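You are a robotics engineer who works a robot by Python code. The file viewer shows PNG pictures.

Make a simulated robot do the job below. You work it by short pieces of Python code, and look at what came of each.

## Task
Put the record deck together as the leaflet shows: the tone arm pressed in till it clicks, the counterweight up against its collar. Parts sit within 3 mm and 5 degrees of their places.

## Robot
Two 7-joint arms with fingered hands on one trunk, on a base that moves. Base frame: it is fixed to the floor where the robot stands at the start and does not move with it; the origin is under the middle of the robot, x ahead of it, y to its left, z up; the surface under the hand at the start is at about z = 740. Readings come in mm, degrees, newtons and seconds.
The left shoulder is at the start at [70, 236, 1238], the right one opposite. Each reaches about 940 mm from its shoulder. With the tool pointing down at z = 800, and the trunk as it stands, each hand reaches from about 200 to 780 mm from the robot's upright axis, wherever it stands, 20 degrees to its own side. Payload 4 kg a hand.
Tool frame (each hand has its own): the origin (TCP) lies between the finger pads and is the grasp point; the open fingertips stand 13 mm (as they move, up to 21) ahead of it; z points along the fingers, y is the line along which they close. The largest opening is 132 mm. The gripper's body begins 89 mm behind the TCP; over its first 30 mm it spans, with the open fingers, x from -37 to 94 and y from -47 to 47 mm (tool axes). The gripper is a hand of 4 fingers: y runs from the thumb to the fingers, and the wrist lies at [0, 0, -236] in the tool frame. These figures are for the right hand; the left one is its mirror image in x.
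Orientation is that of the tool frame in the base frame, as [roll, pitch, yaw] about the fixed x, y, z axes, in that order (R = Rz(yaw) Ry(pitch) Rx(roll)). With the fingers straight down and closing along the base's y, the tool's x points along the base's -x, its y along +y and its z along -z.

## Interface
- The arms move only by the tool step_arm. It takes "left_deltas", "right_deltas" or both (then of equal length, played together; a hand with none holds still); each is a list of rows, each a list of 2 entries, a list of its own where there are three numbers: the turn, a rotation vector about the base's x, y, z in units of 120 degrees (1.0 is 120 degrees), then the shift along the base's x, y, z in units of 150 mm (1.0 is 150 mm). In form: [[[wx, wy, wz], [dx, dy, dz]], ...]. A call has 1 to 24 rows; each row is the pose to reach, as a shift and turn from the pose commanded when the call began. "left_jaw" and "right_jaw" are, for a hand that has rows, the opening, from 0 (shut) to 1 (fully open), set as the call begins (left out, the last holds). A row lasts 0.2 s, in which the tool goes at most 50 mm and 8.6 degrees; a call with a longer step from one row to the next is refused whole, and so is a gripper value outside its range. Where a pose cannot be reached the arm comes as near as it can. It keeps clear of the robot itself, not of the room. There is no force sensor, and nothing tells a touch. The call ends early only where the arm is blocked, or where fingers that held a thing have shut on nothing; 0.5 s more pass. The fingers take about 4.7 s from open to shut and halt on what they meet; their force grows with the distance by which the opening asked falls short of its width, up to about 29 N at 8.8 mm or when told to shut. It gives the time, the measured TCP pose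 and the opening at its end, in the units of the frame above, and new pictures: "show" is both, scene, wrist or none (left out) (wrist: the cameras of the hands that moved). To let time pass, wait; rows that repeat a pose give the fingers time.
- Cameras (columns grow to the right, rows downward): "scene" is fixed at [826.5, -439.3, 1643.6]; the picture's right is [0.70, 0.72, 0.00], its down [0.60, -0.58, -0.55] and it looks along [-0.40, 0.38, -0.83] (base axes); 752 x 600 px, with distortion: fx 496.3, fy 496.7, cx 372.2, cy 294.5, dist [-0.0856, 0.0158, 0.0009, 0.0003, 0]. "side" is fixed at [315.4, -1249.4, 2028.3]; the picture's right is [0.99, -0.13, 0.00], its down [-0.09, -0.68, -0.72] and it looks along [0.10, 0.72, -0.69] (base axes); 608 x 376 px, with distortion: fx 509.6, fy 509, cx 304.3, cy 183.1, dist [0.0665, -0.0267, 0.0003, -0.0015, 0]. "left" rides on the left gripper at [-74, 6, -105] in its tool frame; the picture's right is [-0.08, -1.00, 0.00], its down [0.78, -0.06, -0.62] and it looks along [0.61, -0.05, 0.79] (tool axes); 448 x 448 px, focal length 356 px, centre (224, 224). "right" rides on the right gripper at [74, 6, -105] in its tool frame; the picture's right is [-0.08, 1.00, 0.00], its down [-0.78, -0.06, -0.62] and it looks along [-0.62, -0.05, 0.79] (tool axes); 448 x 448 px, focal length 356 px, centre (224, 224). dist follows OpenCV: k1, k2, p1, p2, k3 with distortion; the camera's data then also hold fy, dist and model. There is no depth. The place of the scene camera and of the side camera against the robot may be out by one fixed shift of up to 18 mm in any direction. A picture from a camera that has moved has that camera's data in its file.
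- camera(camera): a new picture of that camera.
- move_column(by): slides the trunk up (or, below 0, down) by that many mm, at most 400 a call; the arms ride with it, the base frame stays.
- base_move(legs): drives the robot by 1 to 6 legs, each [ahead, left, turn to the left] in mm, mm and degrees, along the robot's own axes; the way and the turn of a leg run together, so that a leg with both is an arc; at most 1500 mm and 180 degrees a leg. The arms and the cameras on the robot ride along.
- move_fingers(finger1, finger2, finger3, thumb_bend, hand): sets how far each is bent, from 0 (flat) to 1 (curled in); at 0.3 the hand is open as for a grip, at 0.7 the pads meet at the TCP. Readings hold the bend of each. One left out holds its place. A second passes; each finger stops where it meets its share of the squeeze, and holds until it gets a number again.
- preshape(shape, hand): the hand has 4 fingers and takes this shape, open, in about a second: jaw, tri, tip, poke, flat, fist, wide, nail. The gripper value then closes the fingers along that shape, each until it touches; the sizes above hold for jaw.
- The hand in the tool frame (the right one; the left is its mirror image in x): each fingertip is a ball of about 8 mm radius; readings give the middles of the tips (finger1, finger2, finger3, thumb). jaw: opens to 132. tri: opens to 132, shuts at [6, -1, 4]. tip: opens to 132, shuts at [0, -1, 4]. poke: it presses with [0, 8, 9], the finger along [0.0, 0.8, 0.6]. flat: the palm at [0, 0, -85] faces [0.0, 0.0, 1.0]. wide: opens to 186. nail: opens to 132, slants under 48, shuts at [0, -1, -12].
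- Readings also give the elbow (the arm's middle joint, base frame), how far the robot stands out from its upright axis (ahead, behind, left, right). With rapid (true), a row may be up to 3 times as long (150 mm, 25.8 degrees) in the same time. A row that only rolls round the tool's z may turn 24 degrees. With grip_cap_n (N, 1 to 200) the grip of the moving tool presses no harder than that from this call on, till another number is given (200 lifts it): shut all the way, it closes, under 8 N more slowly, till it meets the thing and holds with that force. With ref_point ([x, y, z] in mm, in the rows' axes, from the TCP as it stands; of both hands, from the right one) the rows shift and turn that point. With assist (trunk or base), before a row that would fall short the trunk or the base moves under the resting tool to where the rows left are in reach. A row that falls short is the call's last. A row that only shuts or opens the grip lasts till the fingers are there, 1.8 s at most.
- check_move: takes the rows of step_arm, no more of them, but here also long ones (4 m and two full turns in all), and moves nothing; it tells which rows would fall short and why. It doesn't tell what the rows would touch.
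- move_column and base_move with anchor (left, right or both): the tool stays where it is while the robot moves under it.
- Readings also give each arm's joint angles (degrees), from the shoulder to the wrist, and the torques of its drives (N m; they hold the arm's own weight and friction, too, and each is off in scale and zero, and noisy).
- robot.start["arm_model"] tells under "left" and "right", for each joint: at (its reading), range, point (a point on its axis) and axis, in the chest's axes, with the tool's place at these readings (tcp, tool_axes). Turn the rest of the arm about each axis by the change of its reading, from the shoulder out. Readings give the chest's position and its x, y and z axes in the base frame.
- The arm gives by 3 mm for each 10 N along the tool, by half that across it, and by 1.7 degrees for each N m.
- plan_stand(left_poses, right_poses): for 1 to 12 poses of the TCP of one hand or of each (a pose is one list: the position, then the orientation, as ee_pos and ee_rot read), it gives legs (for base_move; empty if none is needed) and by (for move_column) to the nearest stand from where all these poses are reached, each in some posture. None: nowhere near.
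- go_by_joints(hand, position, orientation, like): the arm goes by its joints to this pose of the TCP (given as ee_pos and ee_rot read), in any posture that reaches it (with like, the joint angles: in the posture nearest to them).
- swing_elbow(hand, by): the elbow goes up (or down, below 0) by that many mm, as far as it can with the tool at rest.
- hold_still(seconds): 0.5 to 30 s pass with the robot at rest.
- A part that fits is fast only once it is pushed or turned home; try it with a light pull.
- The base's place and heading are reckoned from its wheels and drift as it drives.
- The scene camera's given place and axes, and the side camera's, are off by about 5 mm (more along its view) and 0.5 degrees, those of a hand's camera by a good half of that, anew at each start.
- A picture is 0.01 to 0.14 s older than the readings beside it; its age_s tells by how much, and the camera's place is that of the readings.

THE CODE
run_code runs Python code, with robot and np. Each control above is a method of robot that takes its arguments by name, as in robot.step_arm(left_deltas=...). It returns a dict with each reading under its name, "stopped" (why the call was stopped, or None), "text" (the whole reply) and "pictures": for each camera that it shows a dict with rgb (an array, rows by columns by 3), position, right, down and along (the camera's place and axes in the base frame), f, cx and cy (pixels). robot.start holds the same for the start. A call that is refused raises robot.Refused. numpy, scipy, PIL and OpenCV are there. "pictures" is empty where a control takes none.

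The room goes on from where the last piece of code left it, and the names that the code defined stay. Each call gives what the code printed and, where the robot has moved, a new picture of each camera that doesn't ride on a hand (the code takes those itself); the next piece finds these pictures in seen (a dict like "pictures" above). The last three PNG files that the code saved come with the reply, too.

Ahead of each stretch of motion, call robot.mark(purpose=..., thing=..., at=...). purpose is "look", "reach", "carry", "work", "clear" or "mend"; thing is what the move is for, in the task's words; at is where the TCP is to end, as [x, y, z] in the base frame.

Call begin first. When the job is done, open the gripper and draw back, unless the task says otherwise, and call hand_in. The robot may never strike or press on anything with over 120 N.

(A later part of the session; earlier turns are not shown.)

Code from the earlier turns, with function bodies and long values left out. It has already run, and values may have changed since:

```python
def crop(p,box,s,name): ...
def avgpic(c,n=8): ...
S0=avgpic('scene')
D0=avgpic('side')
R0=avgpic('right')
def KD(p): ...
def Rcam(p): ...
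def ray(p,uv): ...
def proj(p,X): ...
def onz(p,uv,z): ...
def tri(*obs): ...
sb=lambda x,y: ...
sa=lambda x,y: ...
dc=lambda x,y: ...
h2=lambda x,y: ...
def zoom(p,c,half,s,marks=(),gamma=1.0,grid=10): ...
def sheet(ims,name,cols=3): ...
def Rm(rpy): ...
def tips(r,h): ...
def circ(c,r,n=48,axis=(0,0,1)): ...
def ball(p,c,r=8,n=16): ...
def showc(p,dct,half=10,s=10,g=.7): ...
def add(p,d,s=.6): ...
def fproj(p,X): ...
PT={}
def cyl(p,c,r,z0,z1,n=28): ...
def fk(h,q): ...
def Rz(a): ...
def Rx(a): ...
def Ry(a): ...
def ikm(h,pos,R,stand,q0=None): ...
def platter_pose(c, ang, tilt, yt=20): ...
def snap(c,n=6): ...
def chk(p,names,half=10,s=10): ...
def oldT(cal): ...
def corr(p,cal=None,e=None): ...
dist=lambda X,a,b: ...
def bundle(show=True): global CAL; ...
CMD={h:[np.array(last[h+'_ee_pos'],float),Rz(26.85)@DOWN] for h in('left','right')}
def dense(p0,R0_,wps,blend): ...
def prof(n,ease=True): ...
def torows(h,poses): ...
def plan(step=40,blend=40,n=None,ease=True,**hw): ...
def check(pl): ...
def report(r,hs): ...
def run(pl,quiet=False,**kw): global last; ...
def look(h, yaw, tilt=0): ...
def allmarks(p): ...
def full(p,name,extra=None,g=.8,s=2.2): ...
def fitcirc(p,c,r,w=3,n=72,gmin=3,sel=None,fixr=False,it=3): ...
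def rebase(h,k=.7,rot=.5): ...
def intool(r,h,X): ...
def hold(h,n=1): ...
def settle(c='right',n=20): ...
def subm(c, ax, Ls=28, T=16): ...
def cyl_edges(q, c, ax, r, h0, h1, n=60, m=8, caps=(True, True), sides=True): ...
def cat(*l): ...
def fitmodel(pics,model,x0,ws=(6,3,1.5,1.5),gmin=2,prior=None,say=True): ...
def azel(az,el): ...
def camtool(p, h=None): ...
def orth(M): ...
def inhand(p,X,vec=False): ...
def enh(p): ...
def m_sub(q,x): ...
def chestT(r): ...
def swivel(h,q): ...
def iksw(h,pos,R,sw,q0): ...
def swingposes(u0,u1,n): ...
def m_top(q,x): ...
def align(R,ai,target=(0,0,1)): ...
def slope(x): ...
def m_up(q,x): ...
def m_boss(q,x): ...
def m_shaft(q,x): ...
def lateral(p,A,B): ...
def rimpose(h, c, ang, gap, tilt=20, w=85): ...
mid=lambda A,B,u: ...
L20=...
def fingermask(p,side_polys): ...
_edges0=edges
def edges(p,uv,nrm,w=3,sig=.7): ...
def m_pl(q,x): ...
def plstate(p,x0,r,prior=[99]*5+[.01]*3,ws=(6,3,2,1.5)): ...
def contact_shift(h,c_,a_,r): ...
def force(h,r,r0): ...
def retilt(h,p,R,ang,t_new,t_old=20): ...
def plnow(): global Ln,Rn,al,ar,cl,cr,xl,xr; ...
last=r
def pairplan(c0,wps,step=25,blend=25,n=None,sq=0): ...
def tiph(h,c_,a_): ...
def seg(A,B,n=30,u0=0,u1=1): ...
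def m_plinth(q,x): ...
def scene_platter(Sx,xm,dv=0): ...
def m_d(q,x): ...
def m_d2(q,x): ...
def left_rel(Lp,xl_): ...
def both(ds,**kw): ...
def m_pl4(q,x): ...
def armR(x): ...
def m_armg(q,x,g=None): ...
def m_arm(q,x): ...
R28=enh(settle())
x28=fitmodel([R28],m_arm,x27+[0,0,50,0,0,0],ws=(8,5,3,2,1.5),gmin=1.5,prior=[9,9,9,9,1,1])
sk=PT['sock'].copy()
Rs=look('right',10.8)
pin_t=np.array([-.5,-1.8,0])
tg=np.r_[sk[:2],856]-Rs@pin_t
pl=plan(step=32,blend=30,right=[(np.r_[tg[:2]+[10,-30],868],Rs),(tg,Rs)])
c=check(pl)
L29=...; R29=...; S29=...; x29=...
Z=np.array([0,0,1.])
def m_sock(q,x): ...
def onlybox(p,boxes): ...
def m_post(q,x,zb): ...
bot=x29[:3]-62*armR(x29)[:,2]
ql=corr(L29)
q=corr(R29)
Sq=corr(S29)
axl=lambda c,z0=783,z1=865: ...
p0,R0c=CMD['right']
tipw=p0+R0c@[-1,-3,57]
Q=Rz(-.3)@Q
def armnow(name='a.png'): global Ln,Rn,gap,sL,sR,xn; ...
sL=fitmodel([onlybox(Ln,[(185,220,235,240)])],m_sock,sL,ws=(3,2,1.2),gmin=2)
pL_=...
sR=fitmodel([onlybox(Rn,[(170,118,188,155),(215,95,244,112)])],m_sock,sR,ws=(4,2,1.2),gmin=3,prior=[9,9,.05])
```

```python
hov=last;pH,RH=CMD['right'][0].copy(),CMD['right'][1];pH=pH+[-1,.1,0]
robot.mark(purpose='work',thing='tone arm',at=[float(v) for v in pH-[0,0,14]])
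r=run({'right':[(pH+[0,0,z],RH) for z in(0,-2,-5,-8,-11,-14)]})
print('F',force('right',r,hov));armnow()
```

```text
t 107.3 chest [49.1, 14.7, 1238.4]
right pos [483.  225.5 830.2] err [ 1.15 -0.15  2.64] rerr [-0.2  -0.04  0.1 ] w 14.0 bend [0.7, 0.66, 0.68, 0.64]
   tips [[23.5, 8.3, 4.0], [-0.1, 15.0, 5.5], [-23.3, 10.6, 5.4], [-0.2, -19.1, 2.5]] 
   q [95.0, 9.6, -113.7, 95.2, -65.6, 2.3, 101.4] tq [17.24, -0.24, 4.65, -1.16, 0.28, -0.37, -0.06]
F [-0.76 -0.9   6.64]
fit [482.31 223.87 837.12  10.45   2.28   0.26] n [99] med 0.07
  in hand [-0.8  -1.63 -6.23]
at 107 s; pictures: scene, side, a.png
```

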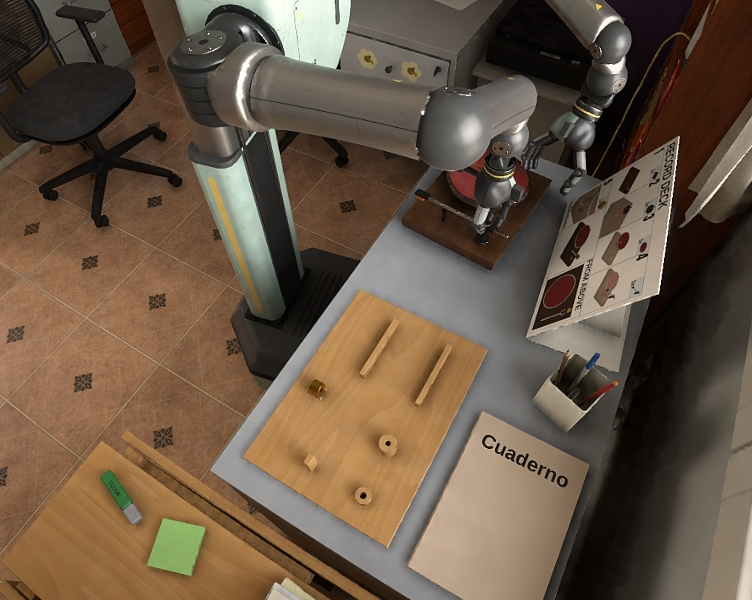

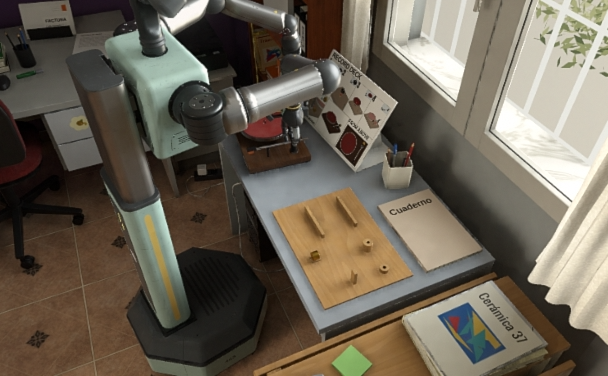

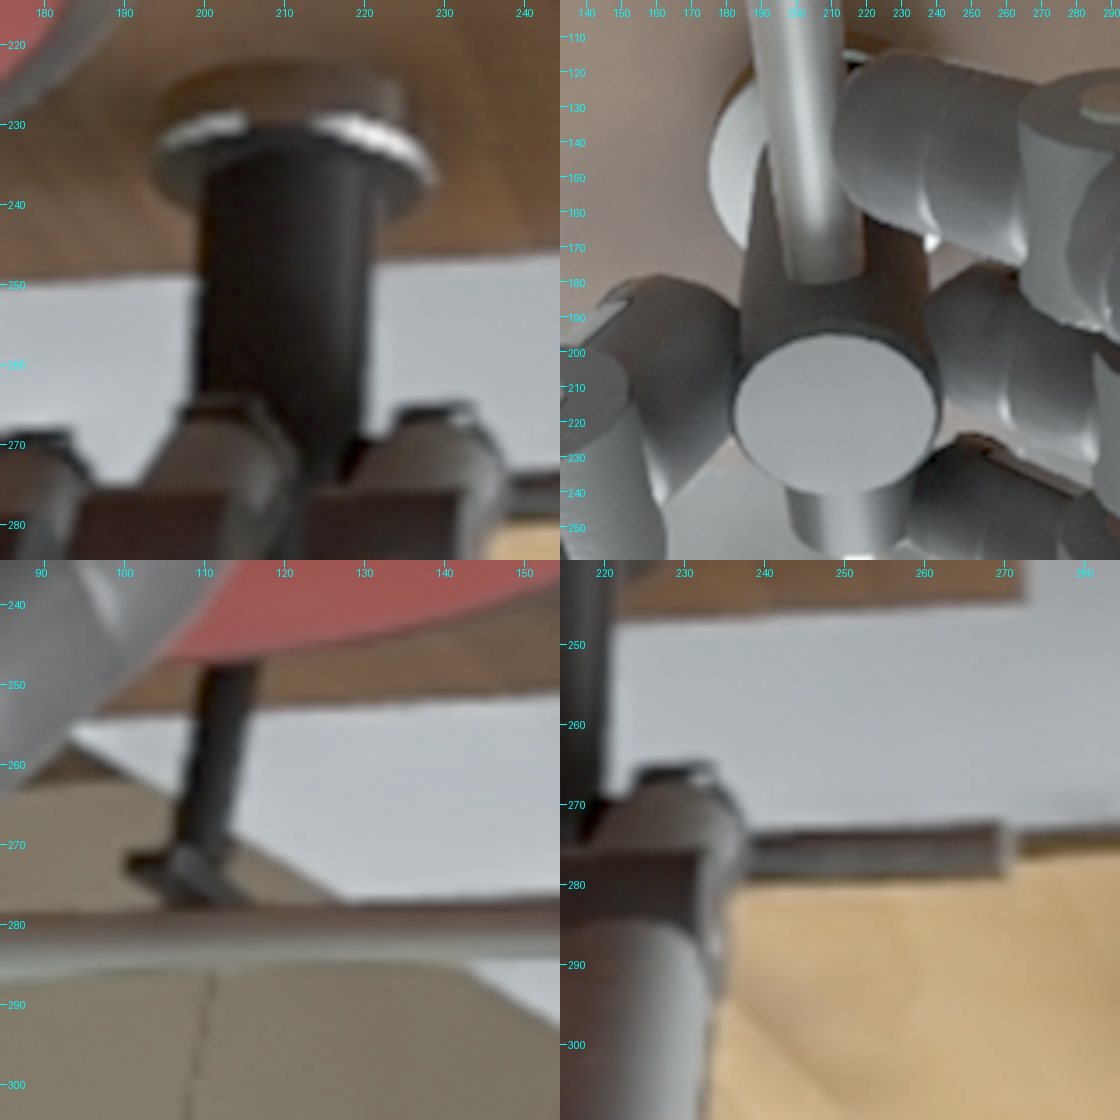

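```python
def vedge(p,u0,u1,v,w=3):
    us=np.arange(u0,u1,1.);E,g=_edges0(p,np.c_[us,np.full(len(us),float(v))],np.tile([0,1.],(len(us),1)),w);return np.median(E[g>1,1])
def heights(p):
    ref=vedge(p,235,265,245.6);return np.array([vedge(p,130,160,276,4)-ref,vedge(p,245,265,272,4)-ref,ref])
h0=heights(Ln);print(h0)
for z in (-17.5,-20.5,-23):
    r=run({'right':[(CMD['right'][0]+[0,0,-1.5],RH),(pH+[0,0,z],RH)]},quiet=True)
    armnow();h=heights(Ln);print(z,r['right_ee_pos'],'F',force('right',r,hov),'dh',h-h0)
    if (h-h0)[:2].mean()<-1.2 or r['stopped'] or inhand(Rn,xn[:3])[2]<-9: break
report(r,['right'])
```

```text
[ 30.6   26.8  246.13]
fit [483.38 222.58 838.04  10.37   2.49   0.26] n [98] med 0.07
  in hand [-0.76 -1.72 -6.84]
-17.5 [483.0, 225.6, 829.7] F [-0.93 -1.99 14.5 ] dh [ 0.01 -0.01  0.11]
fit [484.26 223.53 838.13  10.43   2.18   0.07] n [107] med 0.14
  in hand [-1.09 -1.66 -7.46]
-20.5 [483.2, 224.7, 829.6] F [-0.13 -1.93 17.96] dh [ 0.02 -0.03  0.13]
fit [483.18 224.04 836.18  10.43   2.14   0.09] n [109] med 0.09
  in hand [-1.26 -1.89 -8.05]
-23 [481.8, 224.9, 829.1] F [ 0.49 -2.62 21.87] dh [-0.16 -0.16 -0.04]
right pos [481.8 224.9 829.1] err [-0.05 -0.75 10.54] rerr [-0.11 -0.53 -0.2 ] w 17.0 bend [0.71, 0.67, 0.69, 0.63]
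   tips [[23.1, 7.3, 4.1], [0.3, 13.6, 3.2], [-22.6, 11.1, 3.8], [-0.2, -19.1, 2.5]] 
   q [94.6, 9.5, -113.8, 95.0, -65.5, 1.7, 101.5] tq [10.41, -1.88, 1.32, -0.58, 0.8, -0.2, -0.03]
at 109 s; pictures: scene, side, a.png
```

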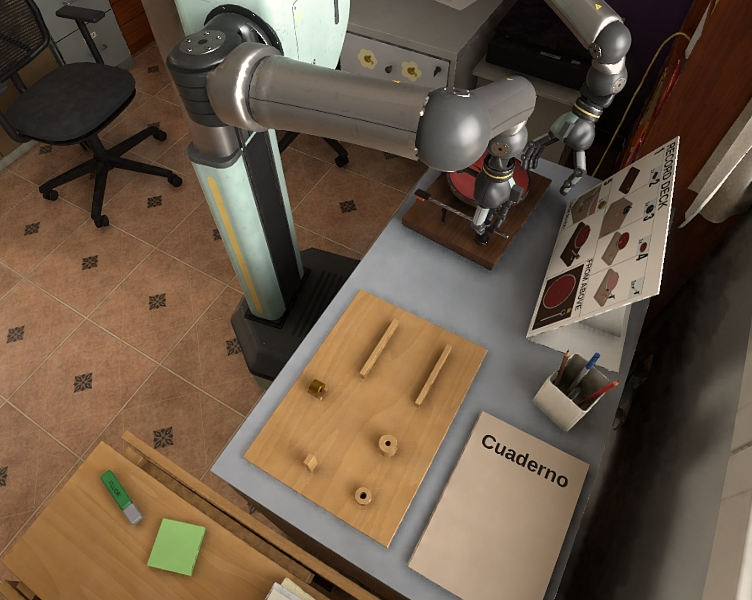

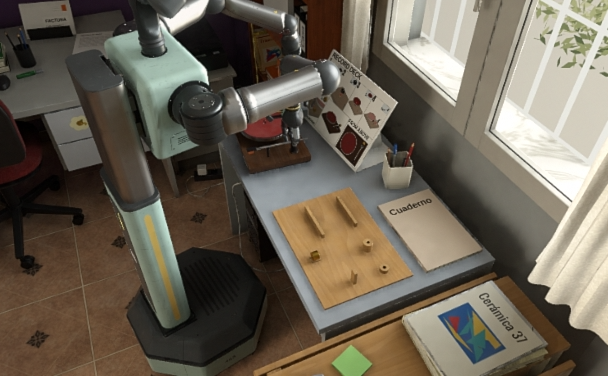

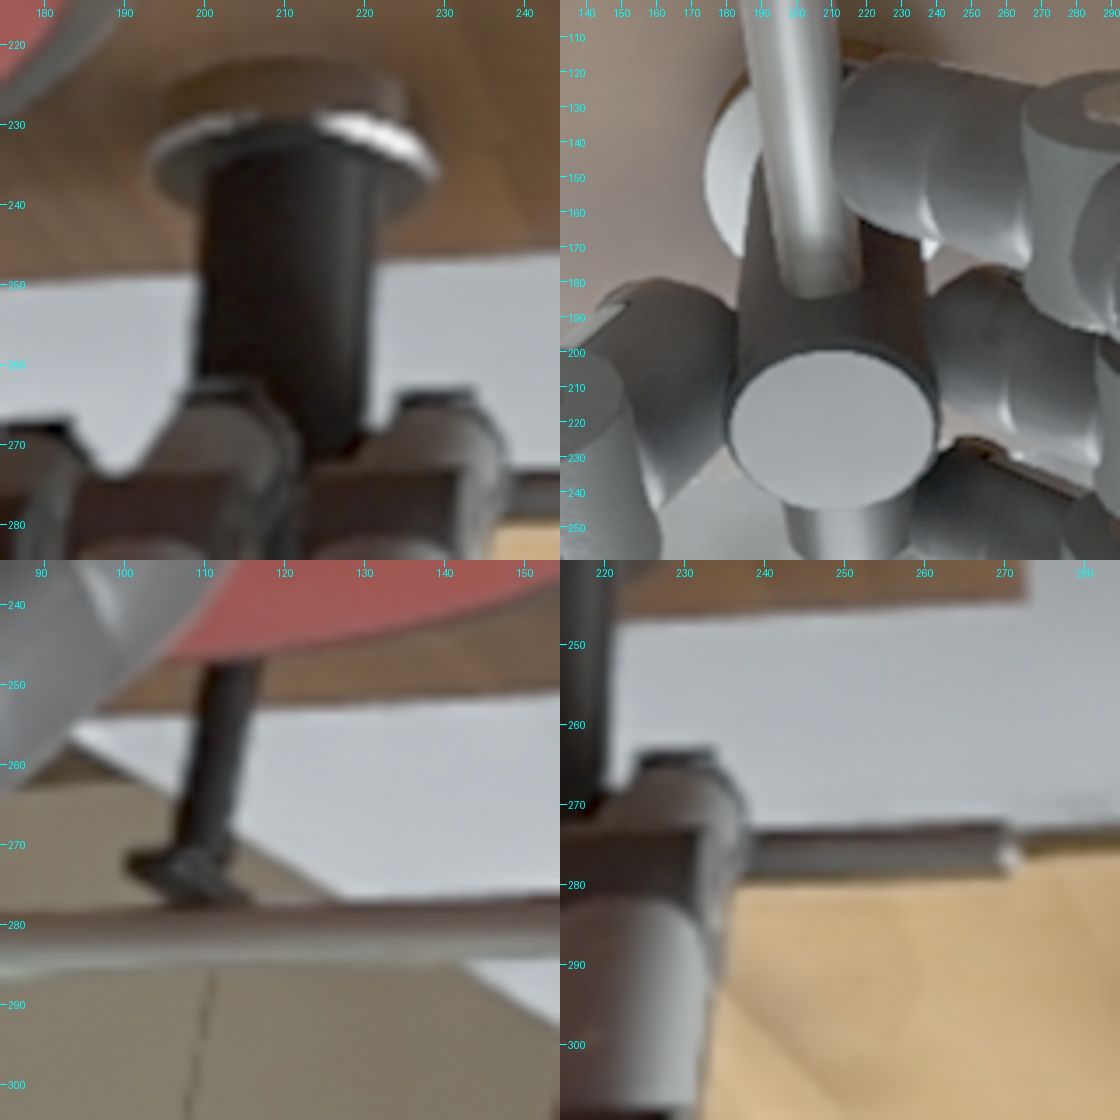

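```python
robot.mark(purpose='work',thing='tone arm',at=[float(v) for v in pH-[0,0,11]])
r=run({'right':[(pH+[0,0,z],RH) for z in(-19,-15,-12.5,-11)]})
armnow();h=heights(Ln);print(r['right_ee_pos'],'F',force('right',r,hov),'dh',h-h0)
```

```text
t 110.4 chest [52.5, 15.0, 1238.6]
right pos [482.6 225.3 830.2] err [ 0.75 -0.35 -0.36] rerr [0.2  0.04 0.  ] w 16.2 bend [0.7, 0.66, 0.68, 0.63]
   tips [[22.4, 8.2, 4.6], [0.2, 14.9, 5.2], [-22.9, 11.6, 5.3], [-0.2, -19.1, 2.5]] 
   q [94.7, 10.3, -113.3, 95.8, -65.5, 1.8, 101.6] tq [20.37, 0.19, 6.76, 0.22, -0.43, 0.29, -0.08]
fit [483.89 222.35 838.6   10.3    2.22   0.09] n [106] med 0.10
  in hand [-1.1  -1.54 -7.03]
[482.6, 225.3, 830.2] F [ 1.18  2.59 -4.23] dh [0.02 0.12 0.21]
at 110 s; pictures: scene, side, a.png
```

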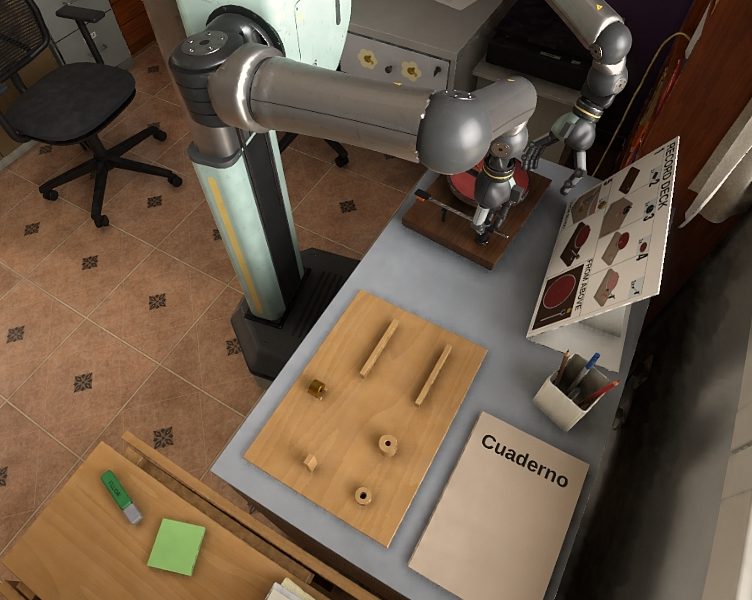

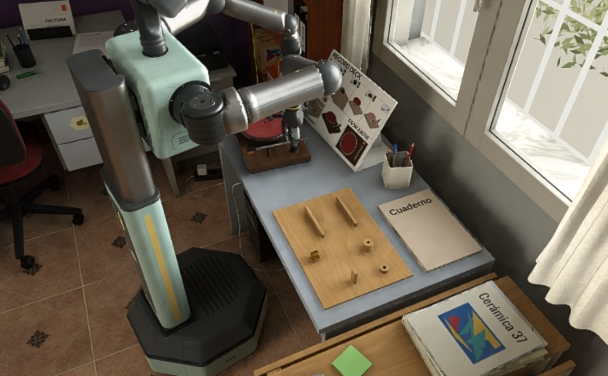

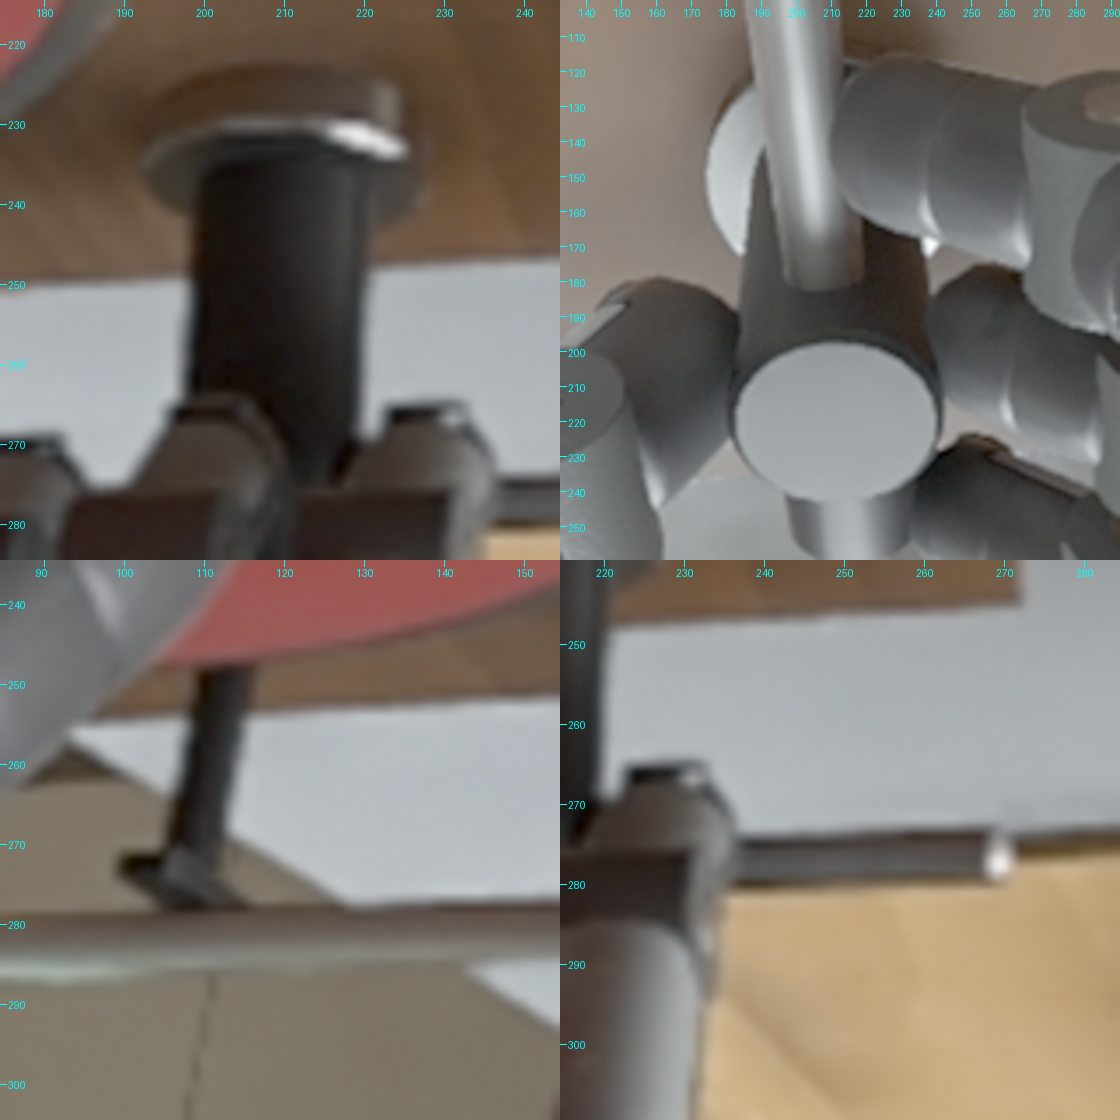

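```python
r=run({'right':[(pH+[0,0,z],RH) for z in(-9.7,-8.5)]})
armnow();h=heights(Ln);print(r['right_ee_pos'],'F',force('right',r,hov),'dh',h-h0)
```

```text
t 111.0 chest [52.6, 15.5, 1238.3]
right pos [482.3 223.8 830.4] err [ 0.45 -1.85 -2.66] rerr [0.2  0.04 0.  ] w 15.5 bend [0.7, 0.66, 0.68, 0.64]
   tips [[22.4, 8.2, 4.6], [0.2, 14.9, 5.2], [-22.9, 11.6, 5.3], [-0.2, -19.1, 2.5]] 
   q [94.8, 10.3, -113.2, 96.1, -65.6, 1.7, 101.7] tq [22.04, -0.15, 8.33, 0.27, -0.33, 0.75, -0.02]
fit [483.78 222.45 838.61  10.27   2.33   0.15] n [104] med 0.09
  in hand [-1.16 -1.32 -6.54]
[482.3, 223.8, 830.4] F [ 2.82  3.14 -9.78] dh [-0.09  0.02  0.35]
at 111 s; pictures: scene, side, a.png
```

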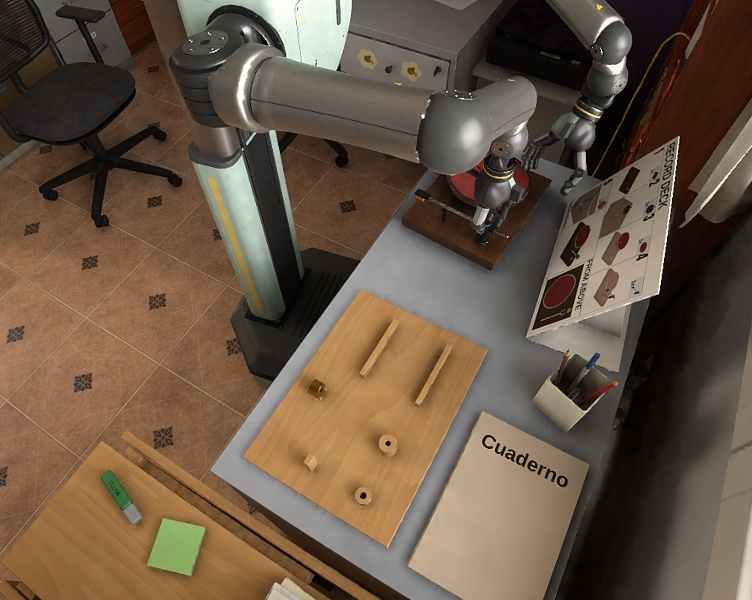

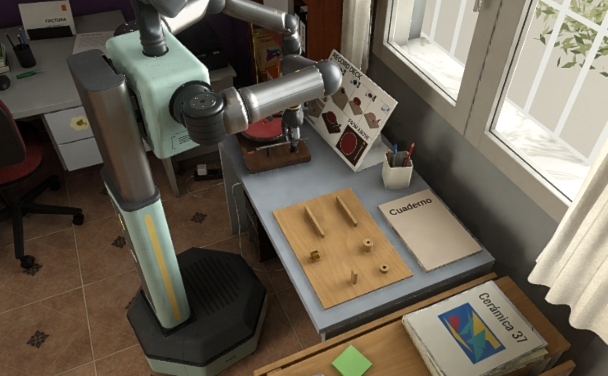

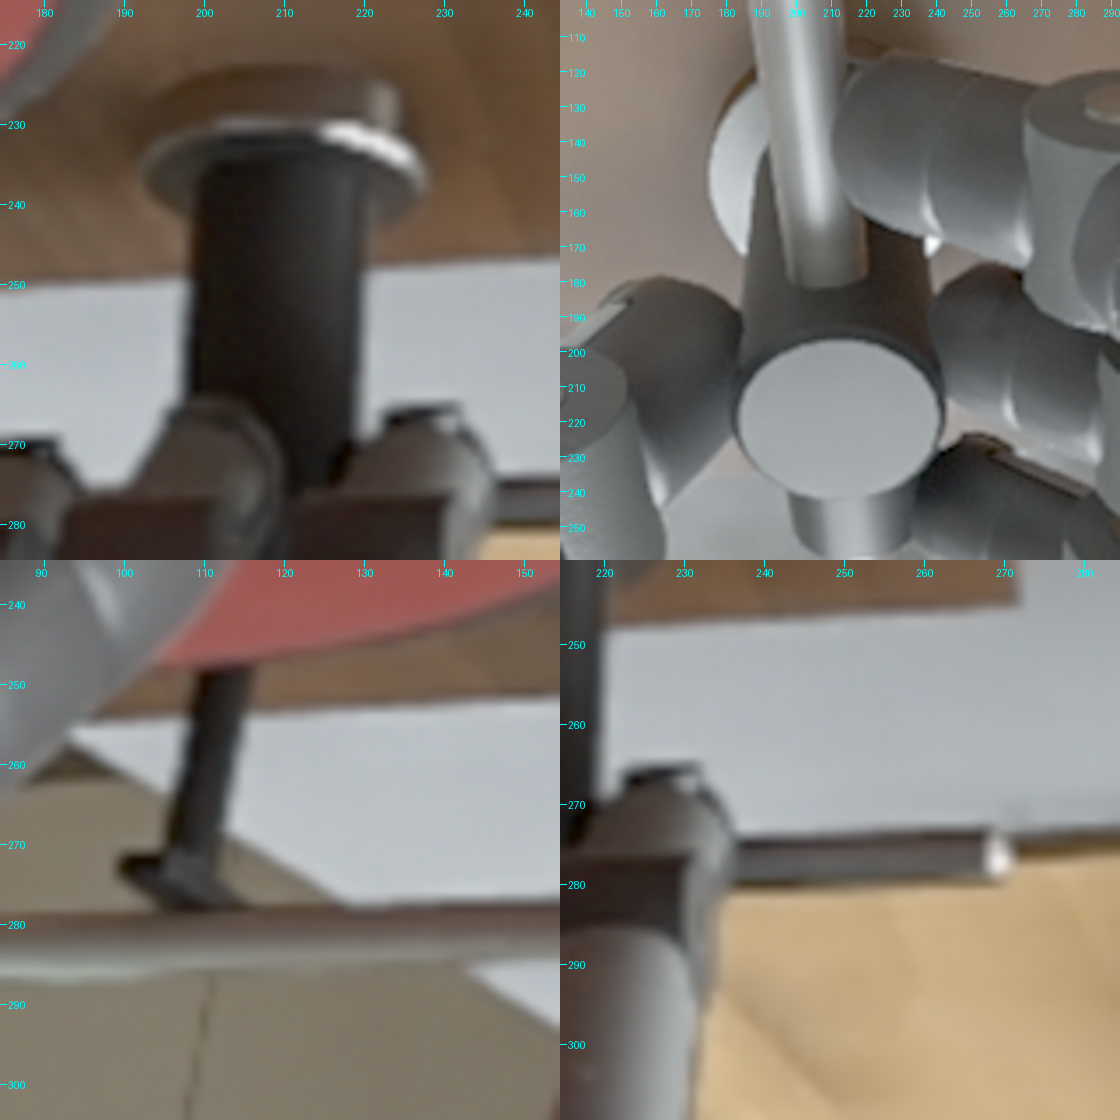

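```python
def m_cwg(q,x):
    ax=azel(x[3],x[4]);return cyl_edges(q,x[:3],ax,x[5],-x[6]/2,x[6]/2,n=30,m=10)
xw=fitmodel([R0,S0,D0],m_cwg,[490.3,-270.6,766,16,0,14,22],ws=(2,1.5,1.2),gmin=3,prior=[9,9,9,9,.01,9,9])
sheet([zoom(p,proj(corr(p),xw[:3]),h,200/h,fproj(corr(p),m_cwg(corr(p),xw)[0]),.7) for p,h in((R0,22),(S0,14),(L20,22))],'c.png')
robot.mark(purpose='clear',thing='tone arm',at=[float(v) for v in pH+[0,0,35]])
r=run({'right':[(pH+[0,0,-11.5],RH)]},quiet=True)
r=run(hold('right'),right_jaw=.3,quiet=True)
R31=enh(snap('right',3));L31=enh(snap('left',3))
r=run(plan(n=3,right=[(pH+[0,-4,35],RH)]),quiet=True)
R32=enh(snap('right',3));L32=enh(snap('left',4));r32=r
robot.mark(purpose='reach',thing='counterweight',at=[float(xw[0]),float(xw[1]),770])
r=robot.preshape(shape='tip',hand='right');last=r;report(r,['right'])
Rw=look('right',16)
pl=plan(step=42,blend=35,right=[(np.r_[xw[:2]+[0,30],860],Rw),(np.r_[xw[:2],815],Rw)]);c=check(pl)
if 'every row is in reach' in c['text']:
    r=run(pl,right_jaw=.37,grip_cap_n=12);print(r['right_elbow'])
    R33=enh(settle());L33=enh(snap('left',4));S33=snap('scene',6);D33=snap('side',6)
    full(R33,'a.png',m_cwg(corr(R33),xw)[0]);sheet([zoom(L33,(175,255),(115,50),5,(),.7,20),zoom(R32,(215,150),(150,125),3,(),.7,20)],'b.png',1)
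```

```text
fit [ 489.95 -271.34  763.96   16.34    0.     14.57   19.01] n [63, 68, 56] med 0.11
right pos [482.9 218.1 878. ] err [ 1.05 -3.55  1.44] rerr [ 0.08  0.12 -0.  ] w 131.1 bend [0.06, 0.3, 0.07, 0.32]
   tips [[22.4, 97.4, -7.6], [-0.3, 73.0, 5.9], [-23.7, 96.7, -8.2], [-0.3, -73.3, 3.7]] 
   q [99.7, 12.3, -110.8, 100.1, -68.4, 5.6, 103.6] tq [18.89, 0.64, 6.93, -0.53, 0.2, -0.07, -0.01]
16 rows; every row is in reach
right fingertips at the last pose, as now bent (base frame): [[441.0, -184.0, 824.0], [470.0, -201.0, 810.0], [486.0, -173.0, 824.0], [510.0, -342.0, 812.0]]
t 119.2 chest [50.4, 12.1, 1238.6]
right pos [ 491.4 -272.   817.9] err [ 1.45 -0.66  2.9 ] rerr [-0. -0.  0.] w 48.5 bend [0.02, 0.55, 0.01, 0.55]
   tips [[22.7, 101.8, -10.6], [-0.1, 31.4, 4.5], [-23.3, 102.8, -12.3], [-0.4, -33.7, 4.7]] 
   q [93.1, 100.7, -116.3, 129.4, -71.9, -15.1, 37.2] tq [3.22, -2.62, 5.28, 1.93, 0.09, -0.03, -0.04]
[339.5, -492.2, 1224.5]
at 119 s; pictures: scene, side, c.png, a.png, b.png
```

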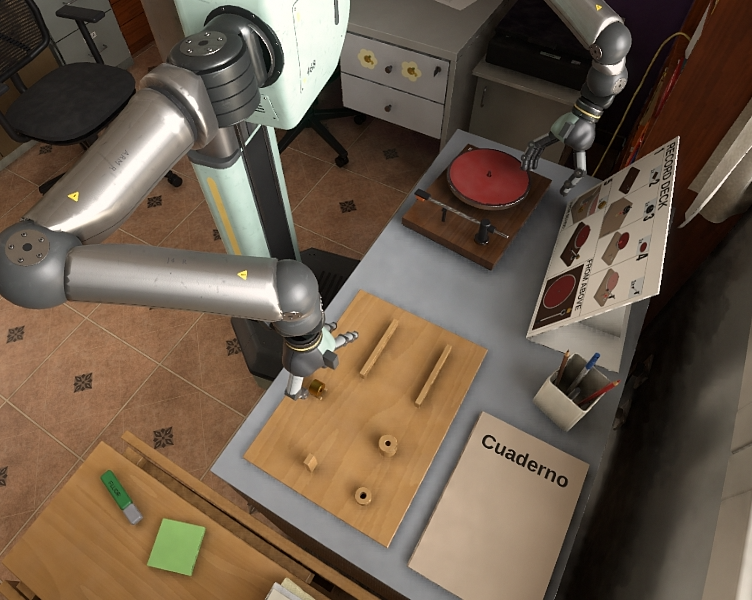

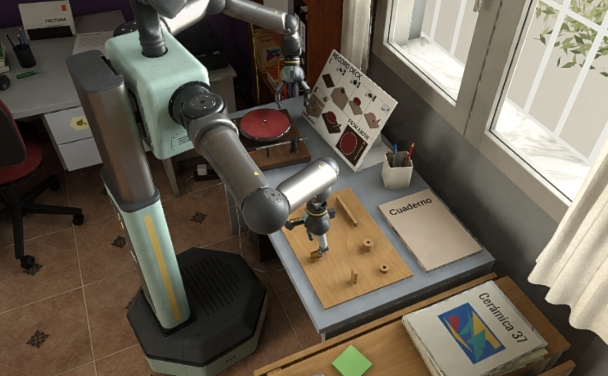

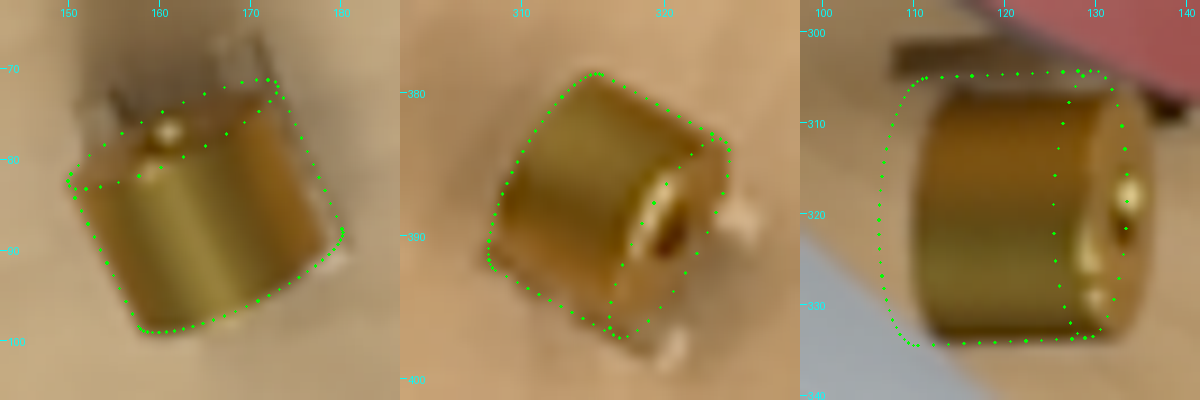

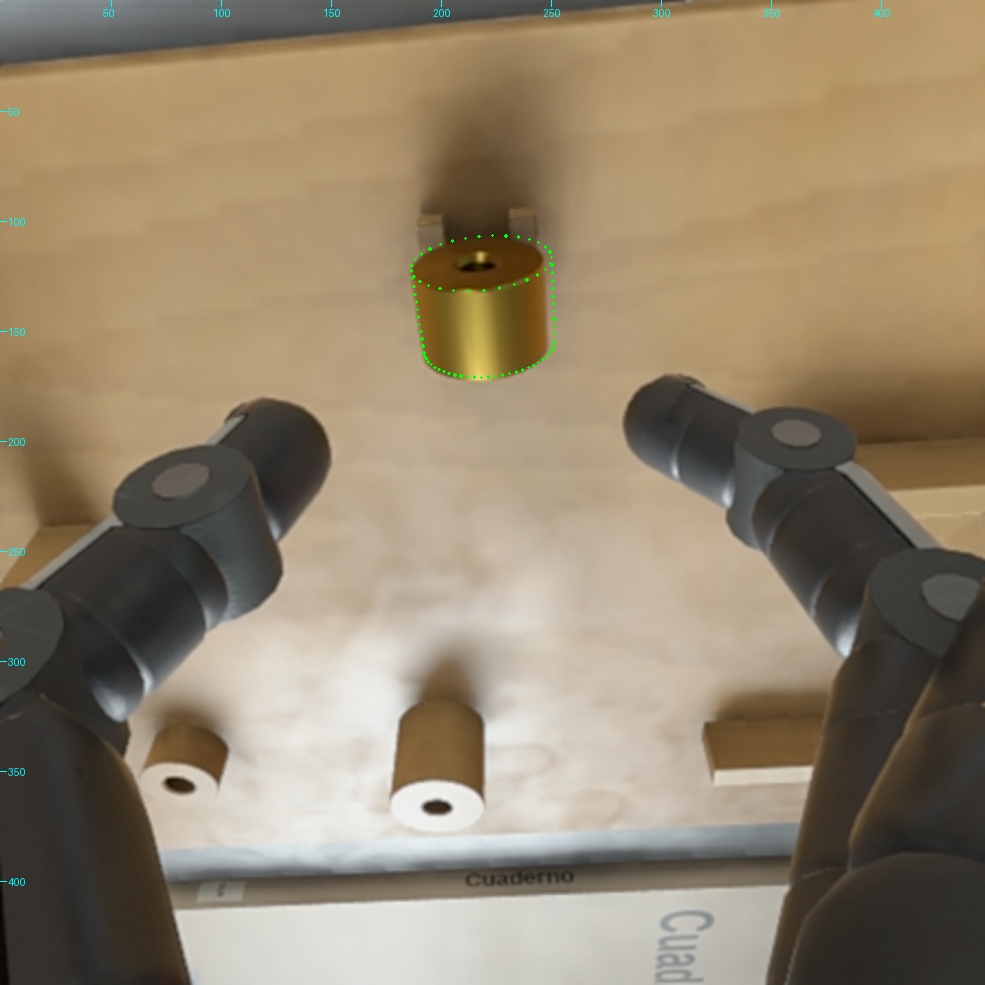

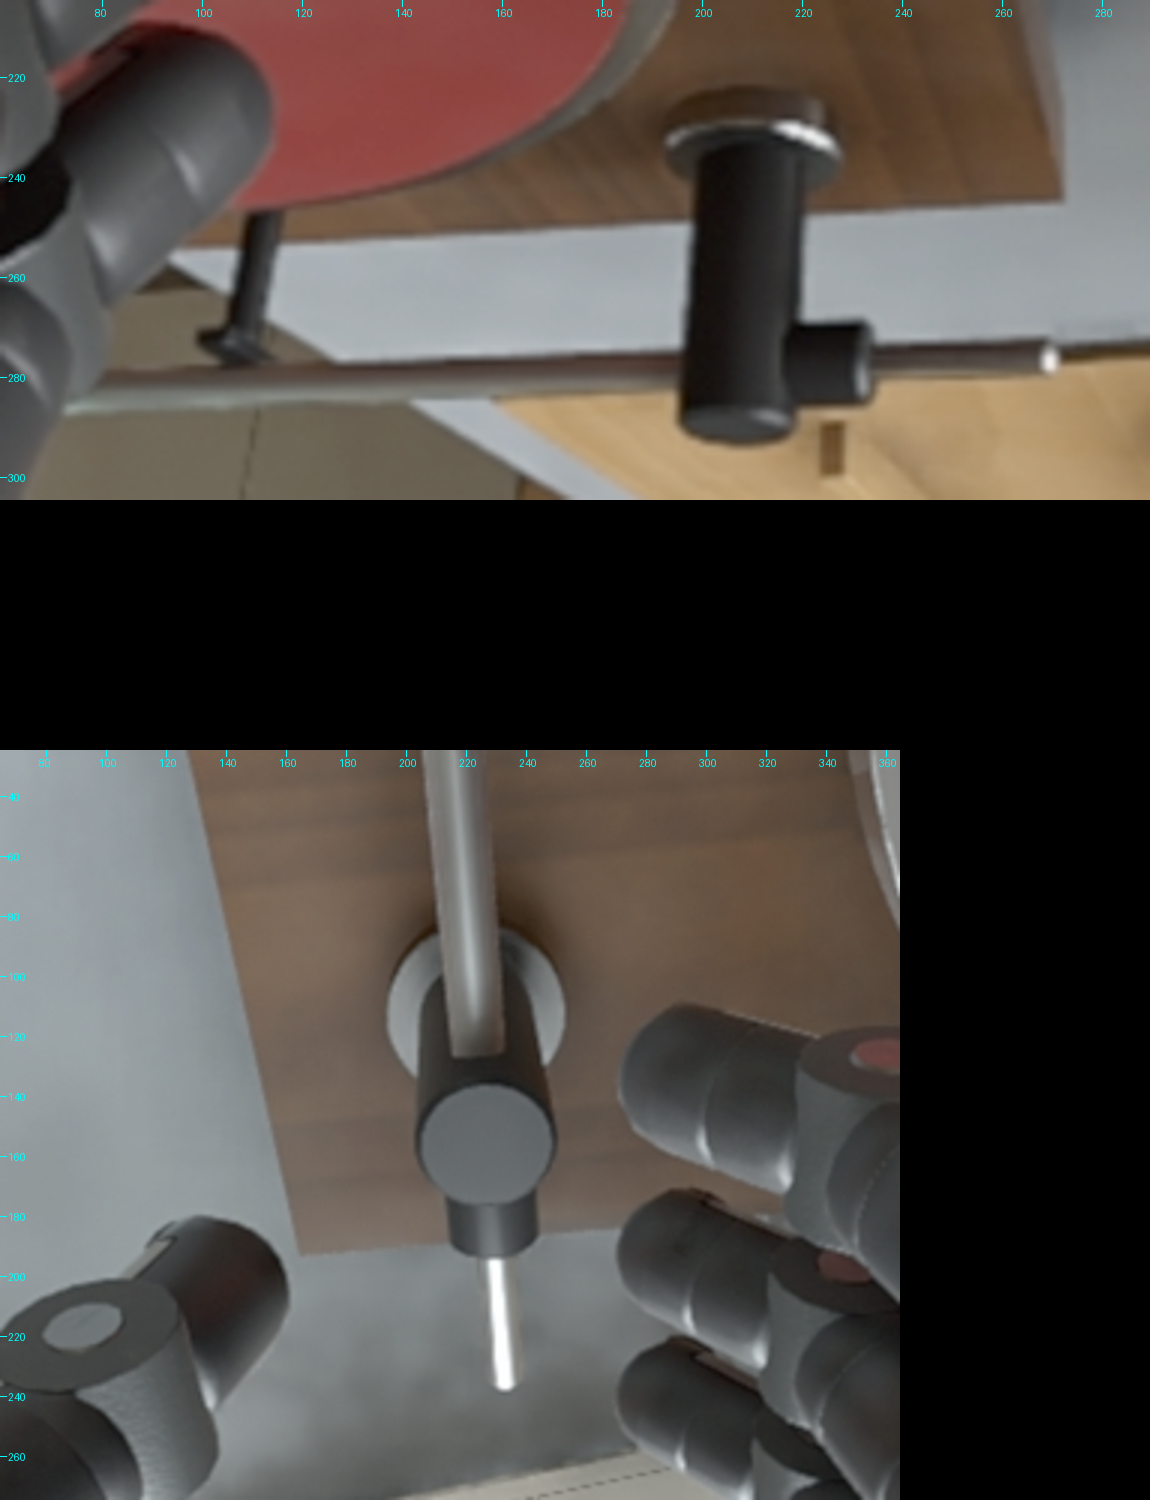

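```python
def m_cwh(q,x):
    ax=azel(x[3],x[4]);return cat(cyl_edges(q,x[:3],ax,x[5],-x[6]/2,x[6]/2,n=30,m=10),cyl_edges(q,x[:3],ax,x[7],-x[6]/2-.5,0,n=24,caps=(True,False),sides=False))
x0=np.array([490.3,-271.8,764.8,16,0,13.7,19,4.4])
xw1=fitmodel([R33],m_cwh,x0,ws=(3,2,1.2),gmin=1.5,prior=[9,9,.001,9,.001,9,9,9])
xw2=fitmodel([R33,R0,S0],lambda q,x:m_cwh(q,x) if q['position'][2]<1000 else m_cwg(q,x),xw1,ws=(1.5,1.2,1),gmin=2,prior=[9,9,9,9,.001,.3,9,9])
print(inhand(R33,xw1[:3]),inhand(R33,xw2[:3]),camtool(R33)[0])
zoom(R33,(218,138),45,9,fproj(corr(R33),m_cwh(corr(R33),xw1)[0]),.7).save('b.png')
ch=inhand(R33,xw1[:3]);p0,R0c=CMD['right']
d=R0c@(ch-[0,-1,4.3]);print(d)
if abs(xw2[2]-764.8)<2.5:
    r=run(plan(n=5,right=[(p0+d+[0,0,.3],Rw)]))
    R34=enh(snap('right',4));t,Rt=camtool(R34)
    xw3=fitmodel([R34],m_cwh,xw1,ws=(7,4,2,1.2),gmin=1.5,prior=[9,9,9,9,.001,.001,9,9]);print(inhand(R34,xw3[:3]),inhand(R34,azel(*xw3[3:5]),True))
    print(tri((corr(R33),proj(corr(R33),xw1[:3])),(corr(R34),proj(corr(R34),xw3[:3])),(corr(S0),proj(corr(S0),xw[:3]))))
    full(R34,'a.png',m_cwh(corr(R34),xw3)[0]);L34=snap('left',6);zoom(L34,(228,325),25,14,(),.7).save('c.png')
```

```text
fit [ 490.62 -272.01  764.8    16.84   -0.     13.72   19.61    5.09] n [100] med 0.04
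fit [ 490.05 -272.1   766.01   16.66   -0.     13.63   19.31    5.09] n [97, 67, 67] med 0.17
[ 1.16  0.51 53.16] [ 1.73  0.59 51.95] [ 491.97 -272.12  817.96]
[ -1.53   1.13 -48.86]
t 120.7 chest [50.5, 12.2, 1238.6]
right pos [ 488.9 -271.7  767.7] err [ 0.48 -1.5   1.26] rerr [-0. -0.  0.] w 48.5 bend [0.02, 0.55, 0.01, 0.55]
   tips [[22.7, 101.8, -10.6], [-0.1, 31.4, 4.5], [-23.3, 102.8, -12.3], [-0.4, -33.7, 4.7]] 
   q [87.5, 96.2, -122.5, 124.6, -60.0, -18.8, 34.0] tq [4.18, 0.62, 5.0, 2.15, 0.19, -0.07, -0.06]
fit [ 491.11 -273.    764.32   16.22   -0.     13.72   19.25    5.15] n [98] med 0.04
[-0.65 -0.53  2.08] [-1.  0. -0.]
(array([ 490.46, -272.26,  765.32]), [array([-0.5,  0.1]), array([2.3, 0.5]), array([-0.3,  0.2])])
at 121 s; pictures: scene, side, b.png, a.png, c.png
```

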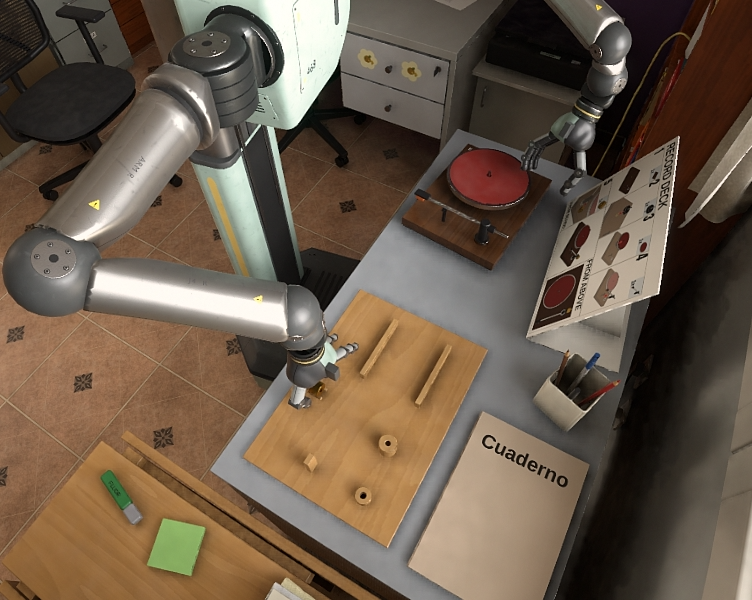

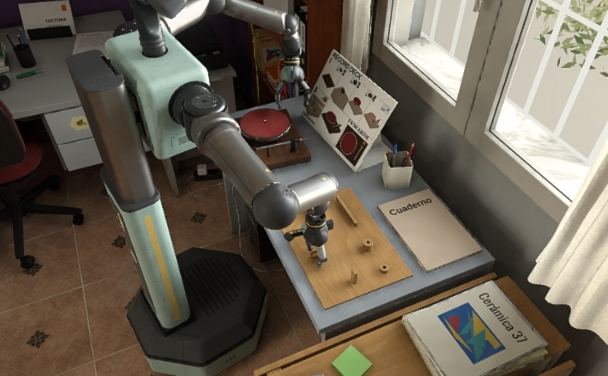

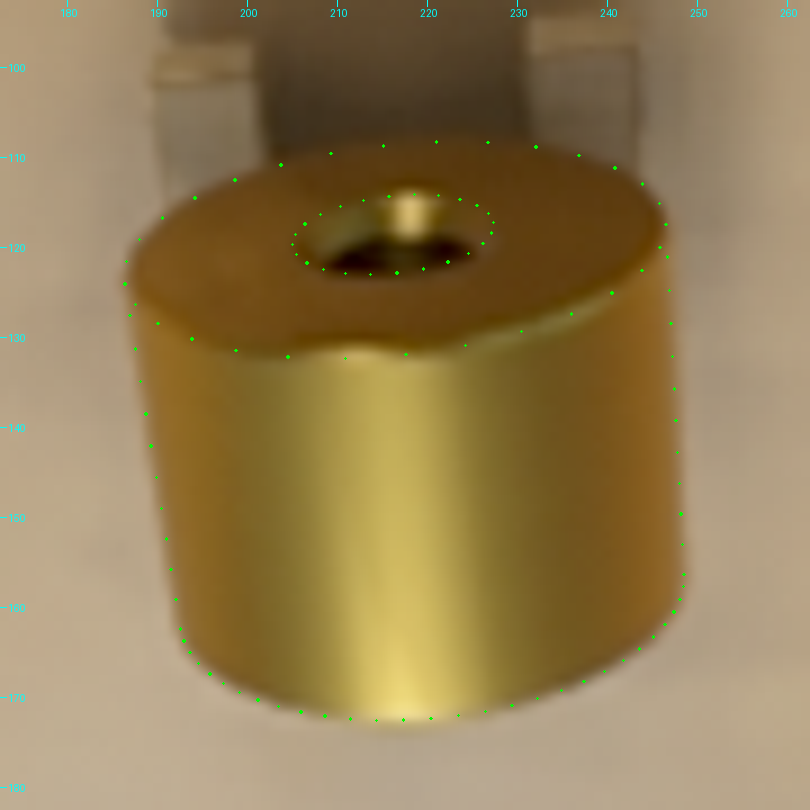

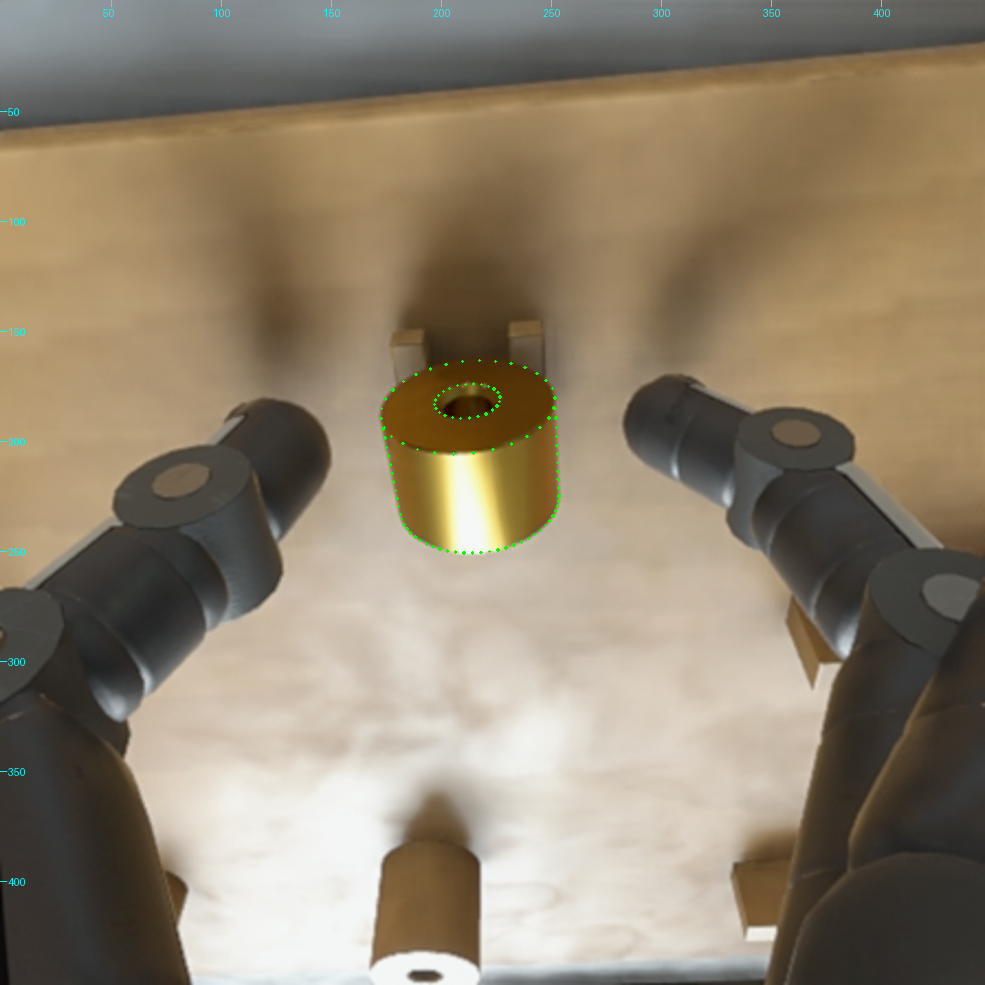

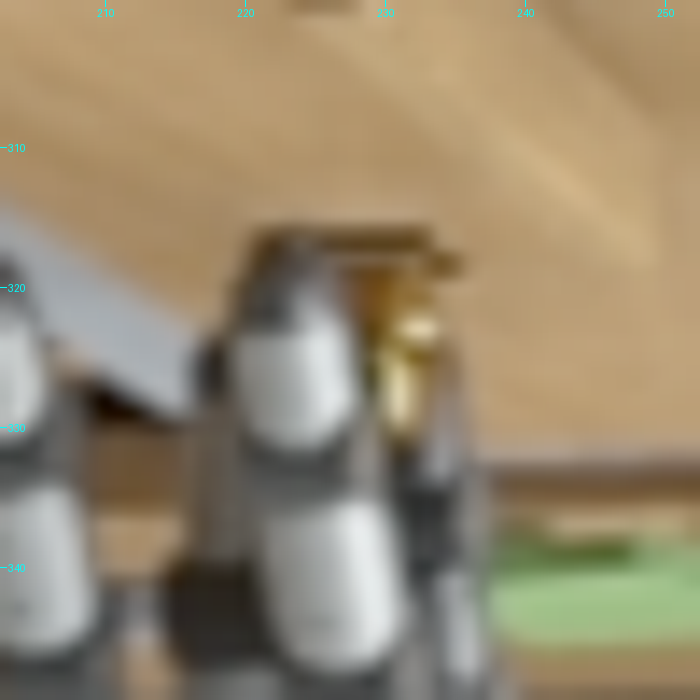

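```python
r=run(hold('right'),right_jaw=0.0,grip_cap_n=12)
PRW=[9,9,9,9,9,.001,.001,.001]
def cwfit(p,c_,a_,ws=(6,3,2,1.2)):
    t,Rt=camtool(p);aw=Rt@a_
    x=fitmodel([p],m_cwh,np.r_[t+Rt@c_,np.degrees(np.arctan2(aw[1],aw[0])),np.degrees(np.arcsin(aw[2])),xw3[5:]],ws=ws,gmin=1.5,prior=PRW)
    c,a=inhand(p,x[:3]),inhand(p,azel(*x[3:5]),True);print('  in hand',c,'axis deg',np.degrees(a[1:]));return x,c,a
x_,cw0,aw0=cwfit(R34,inhand(R34,xw3[:3]),np.array([-1.,0,0]))
R35=enh(settle());x_,cw1,aw1=cwfit(R35,cw0,aw0);full(R35,'a.png',m_cwh(corr(R35),x_)[0],s=1.6)
if np.abs(cw1-cw0).max()<3 and not r['stopped']:
    robot.mark(purpose='carry',thing='counterweight',at=[560,238,827])
    p0,R0c=CMD['right'];r=run({'right':[(p0+[0,0,z],R0c) for z in(4,12,24,36,44)]})
    R36=enh(snap('right',4));x_,cw2,aw2=cwfit(R36,cw1,aw1);full(R36,'b.png',m_cwh(corr(R36),x_)[0],s=1.6)
```

```text
t 122.6 chest [50.6, 12.1, 1238.6]
right pos [ 488.8 -271.9  767.2] err [ 0.38 -1.7   0.76] rerr [-0. -0.  0.] w 23.4 bend [0.13, 0.64, 0.11, 0.63]
   tips [[22.7, 90.0, -1.3], [-0.2, 18.4, 4.9], [-23.0, 92.2, -4.0], [-0.7, -21.5, 2.8]] 
   q [87.5, 96.2, -122.5, 124.5, -59.8, -18.9, 33.9] tq [3.93, -0.12, 5.31, 2.47, 0.1, 0.03, 0.0]
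fit [ 491.07 -273.    764.34   16.19   -0.25   13.72   19.25    5.15] n [98] med 0.03
  in hand [-0.61 -0.53  2.07] axis deg [0.17 0.09]
fit [ 491.04 -272.75  764.98   16.58   -0.84   13.72   19.25    5.15] n [92] med 0.02
  in hand [-0.87 -0.15  0.94] axis deg [0.58 0.7 ]
t 124.1 chest [50.5, 12.0, 1238.6]
right pos [ 490.3 -269.   809.3] err [ 1.88  1.2  -1.14] rerr [-0. -0.  0.] w 23.4 bend [0.16, 0.64, 0.2, 0.63]
   tips [[23.1, 86.7, -0.3], [-0.2, 18.4, 4.9], [-22.6, 84.3, 0.9], [-0.7, -21.5, 2.8]] 
   q [90.0, 99.9, -115.3, 129.1, -69.8, -15.7, 37.2] tq [3.27, -1.05, 6.07, 1.44, -0.08, 0.11, -0.03]
fit [ 490.53 -271.98  808.99   16.3    -1.3    13.72   19.25    5.15] n [98] med 0.03
  in hand [-0.8  -0.1   0.87] axis deg [0.25 1.12]
at 124 s; pictures: scene, side, a.png, b.png
```

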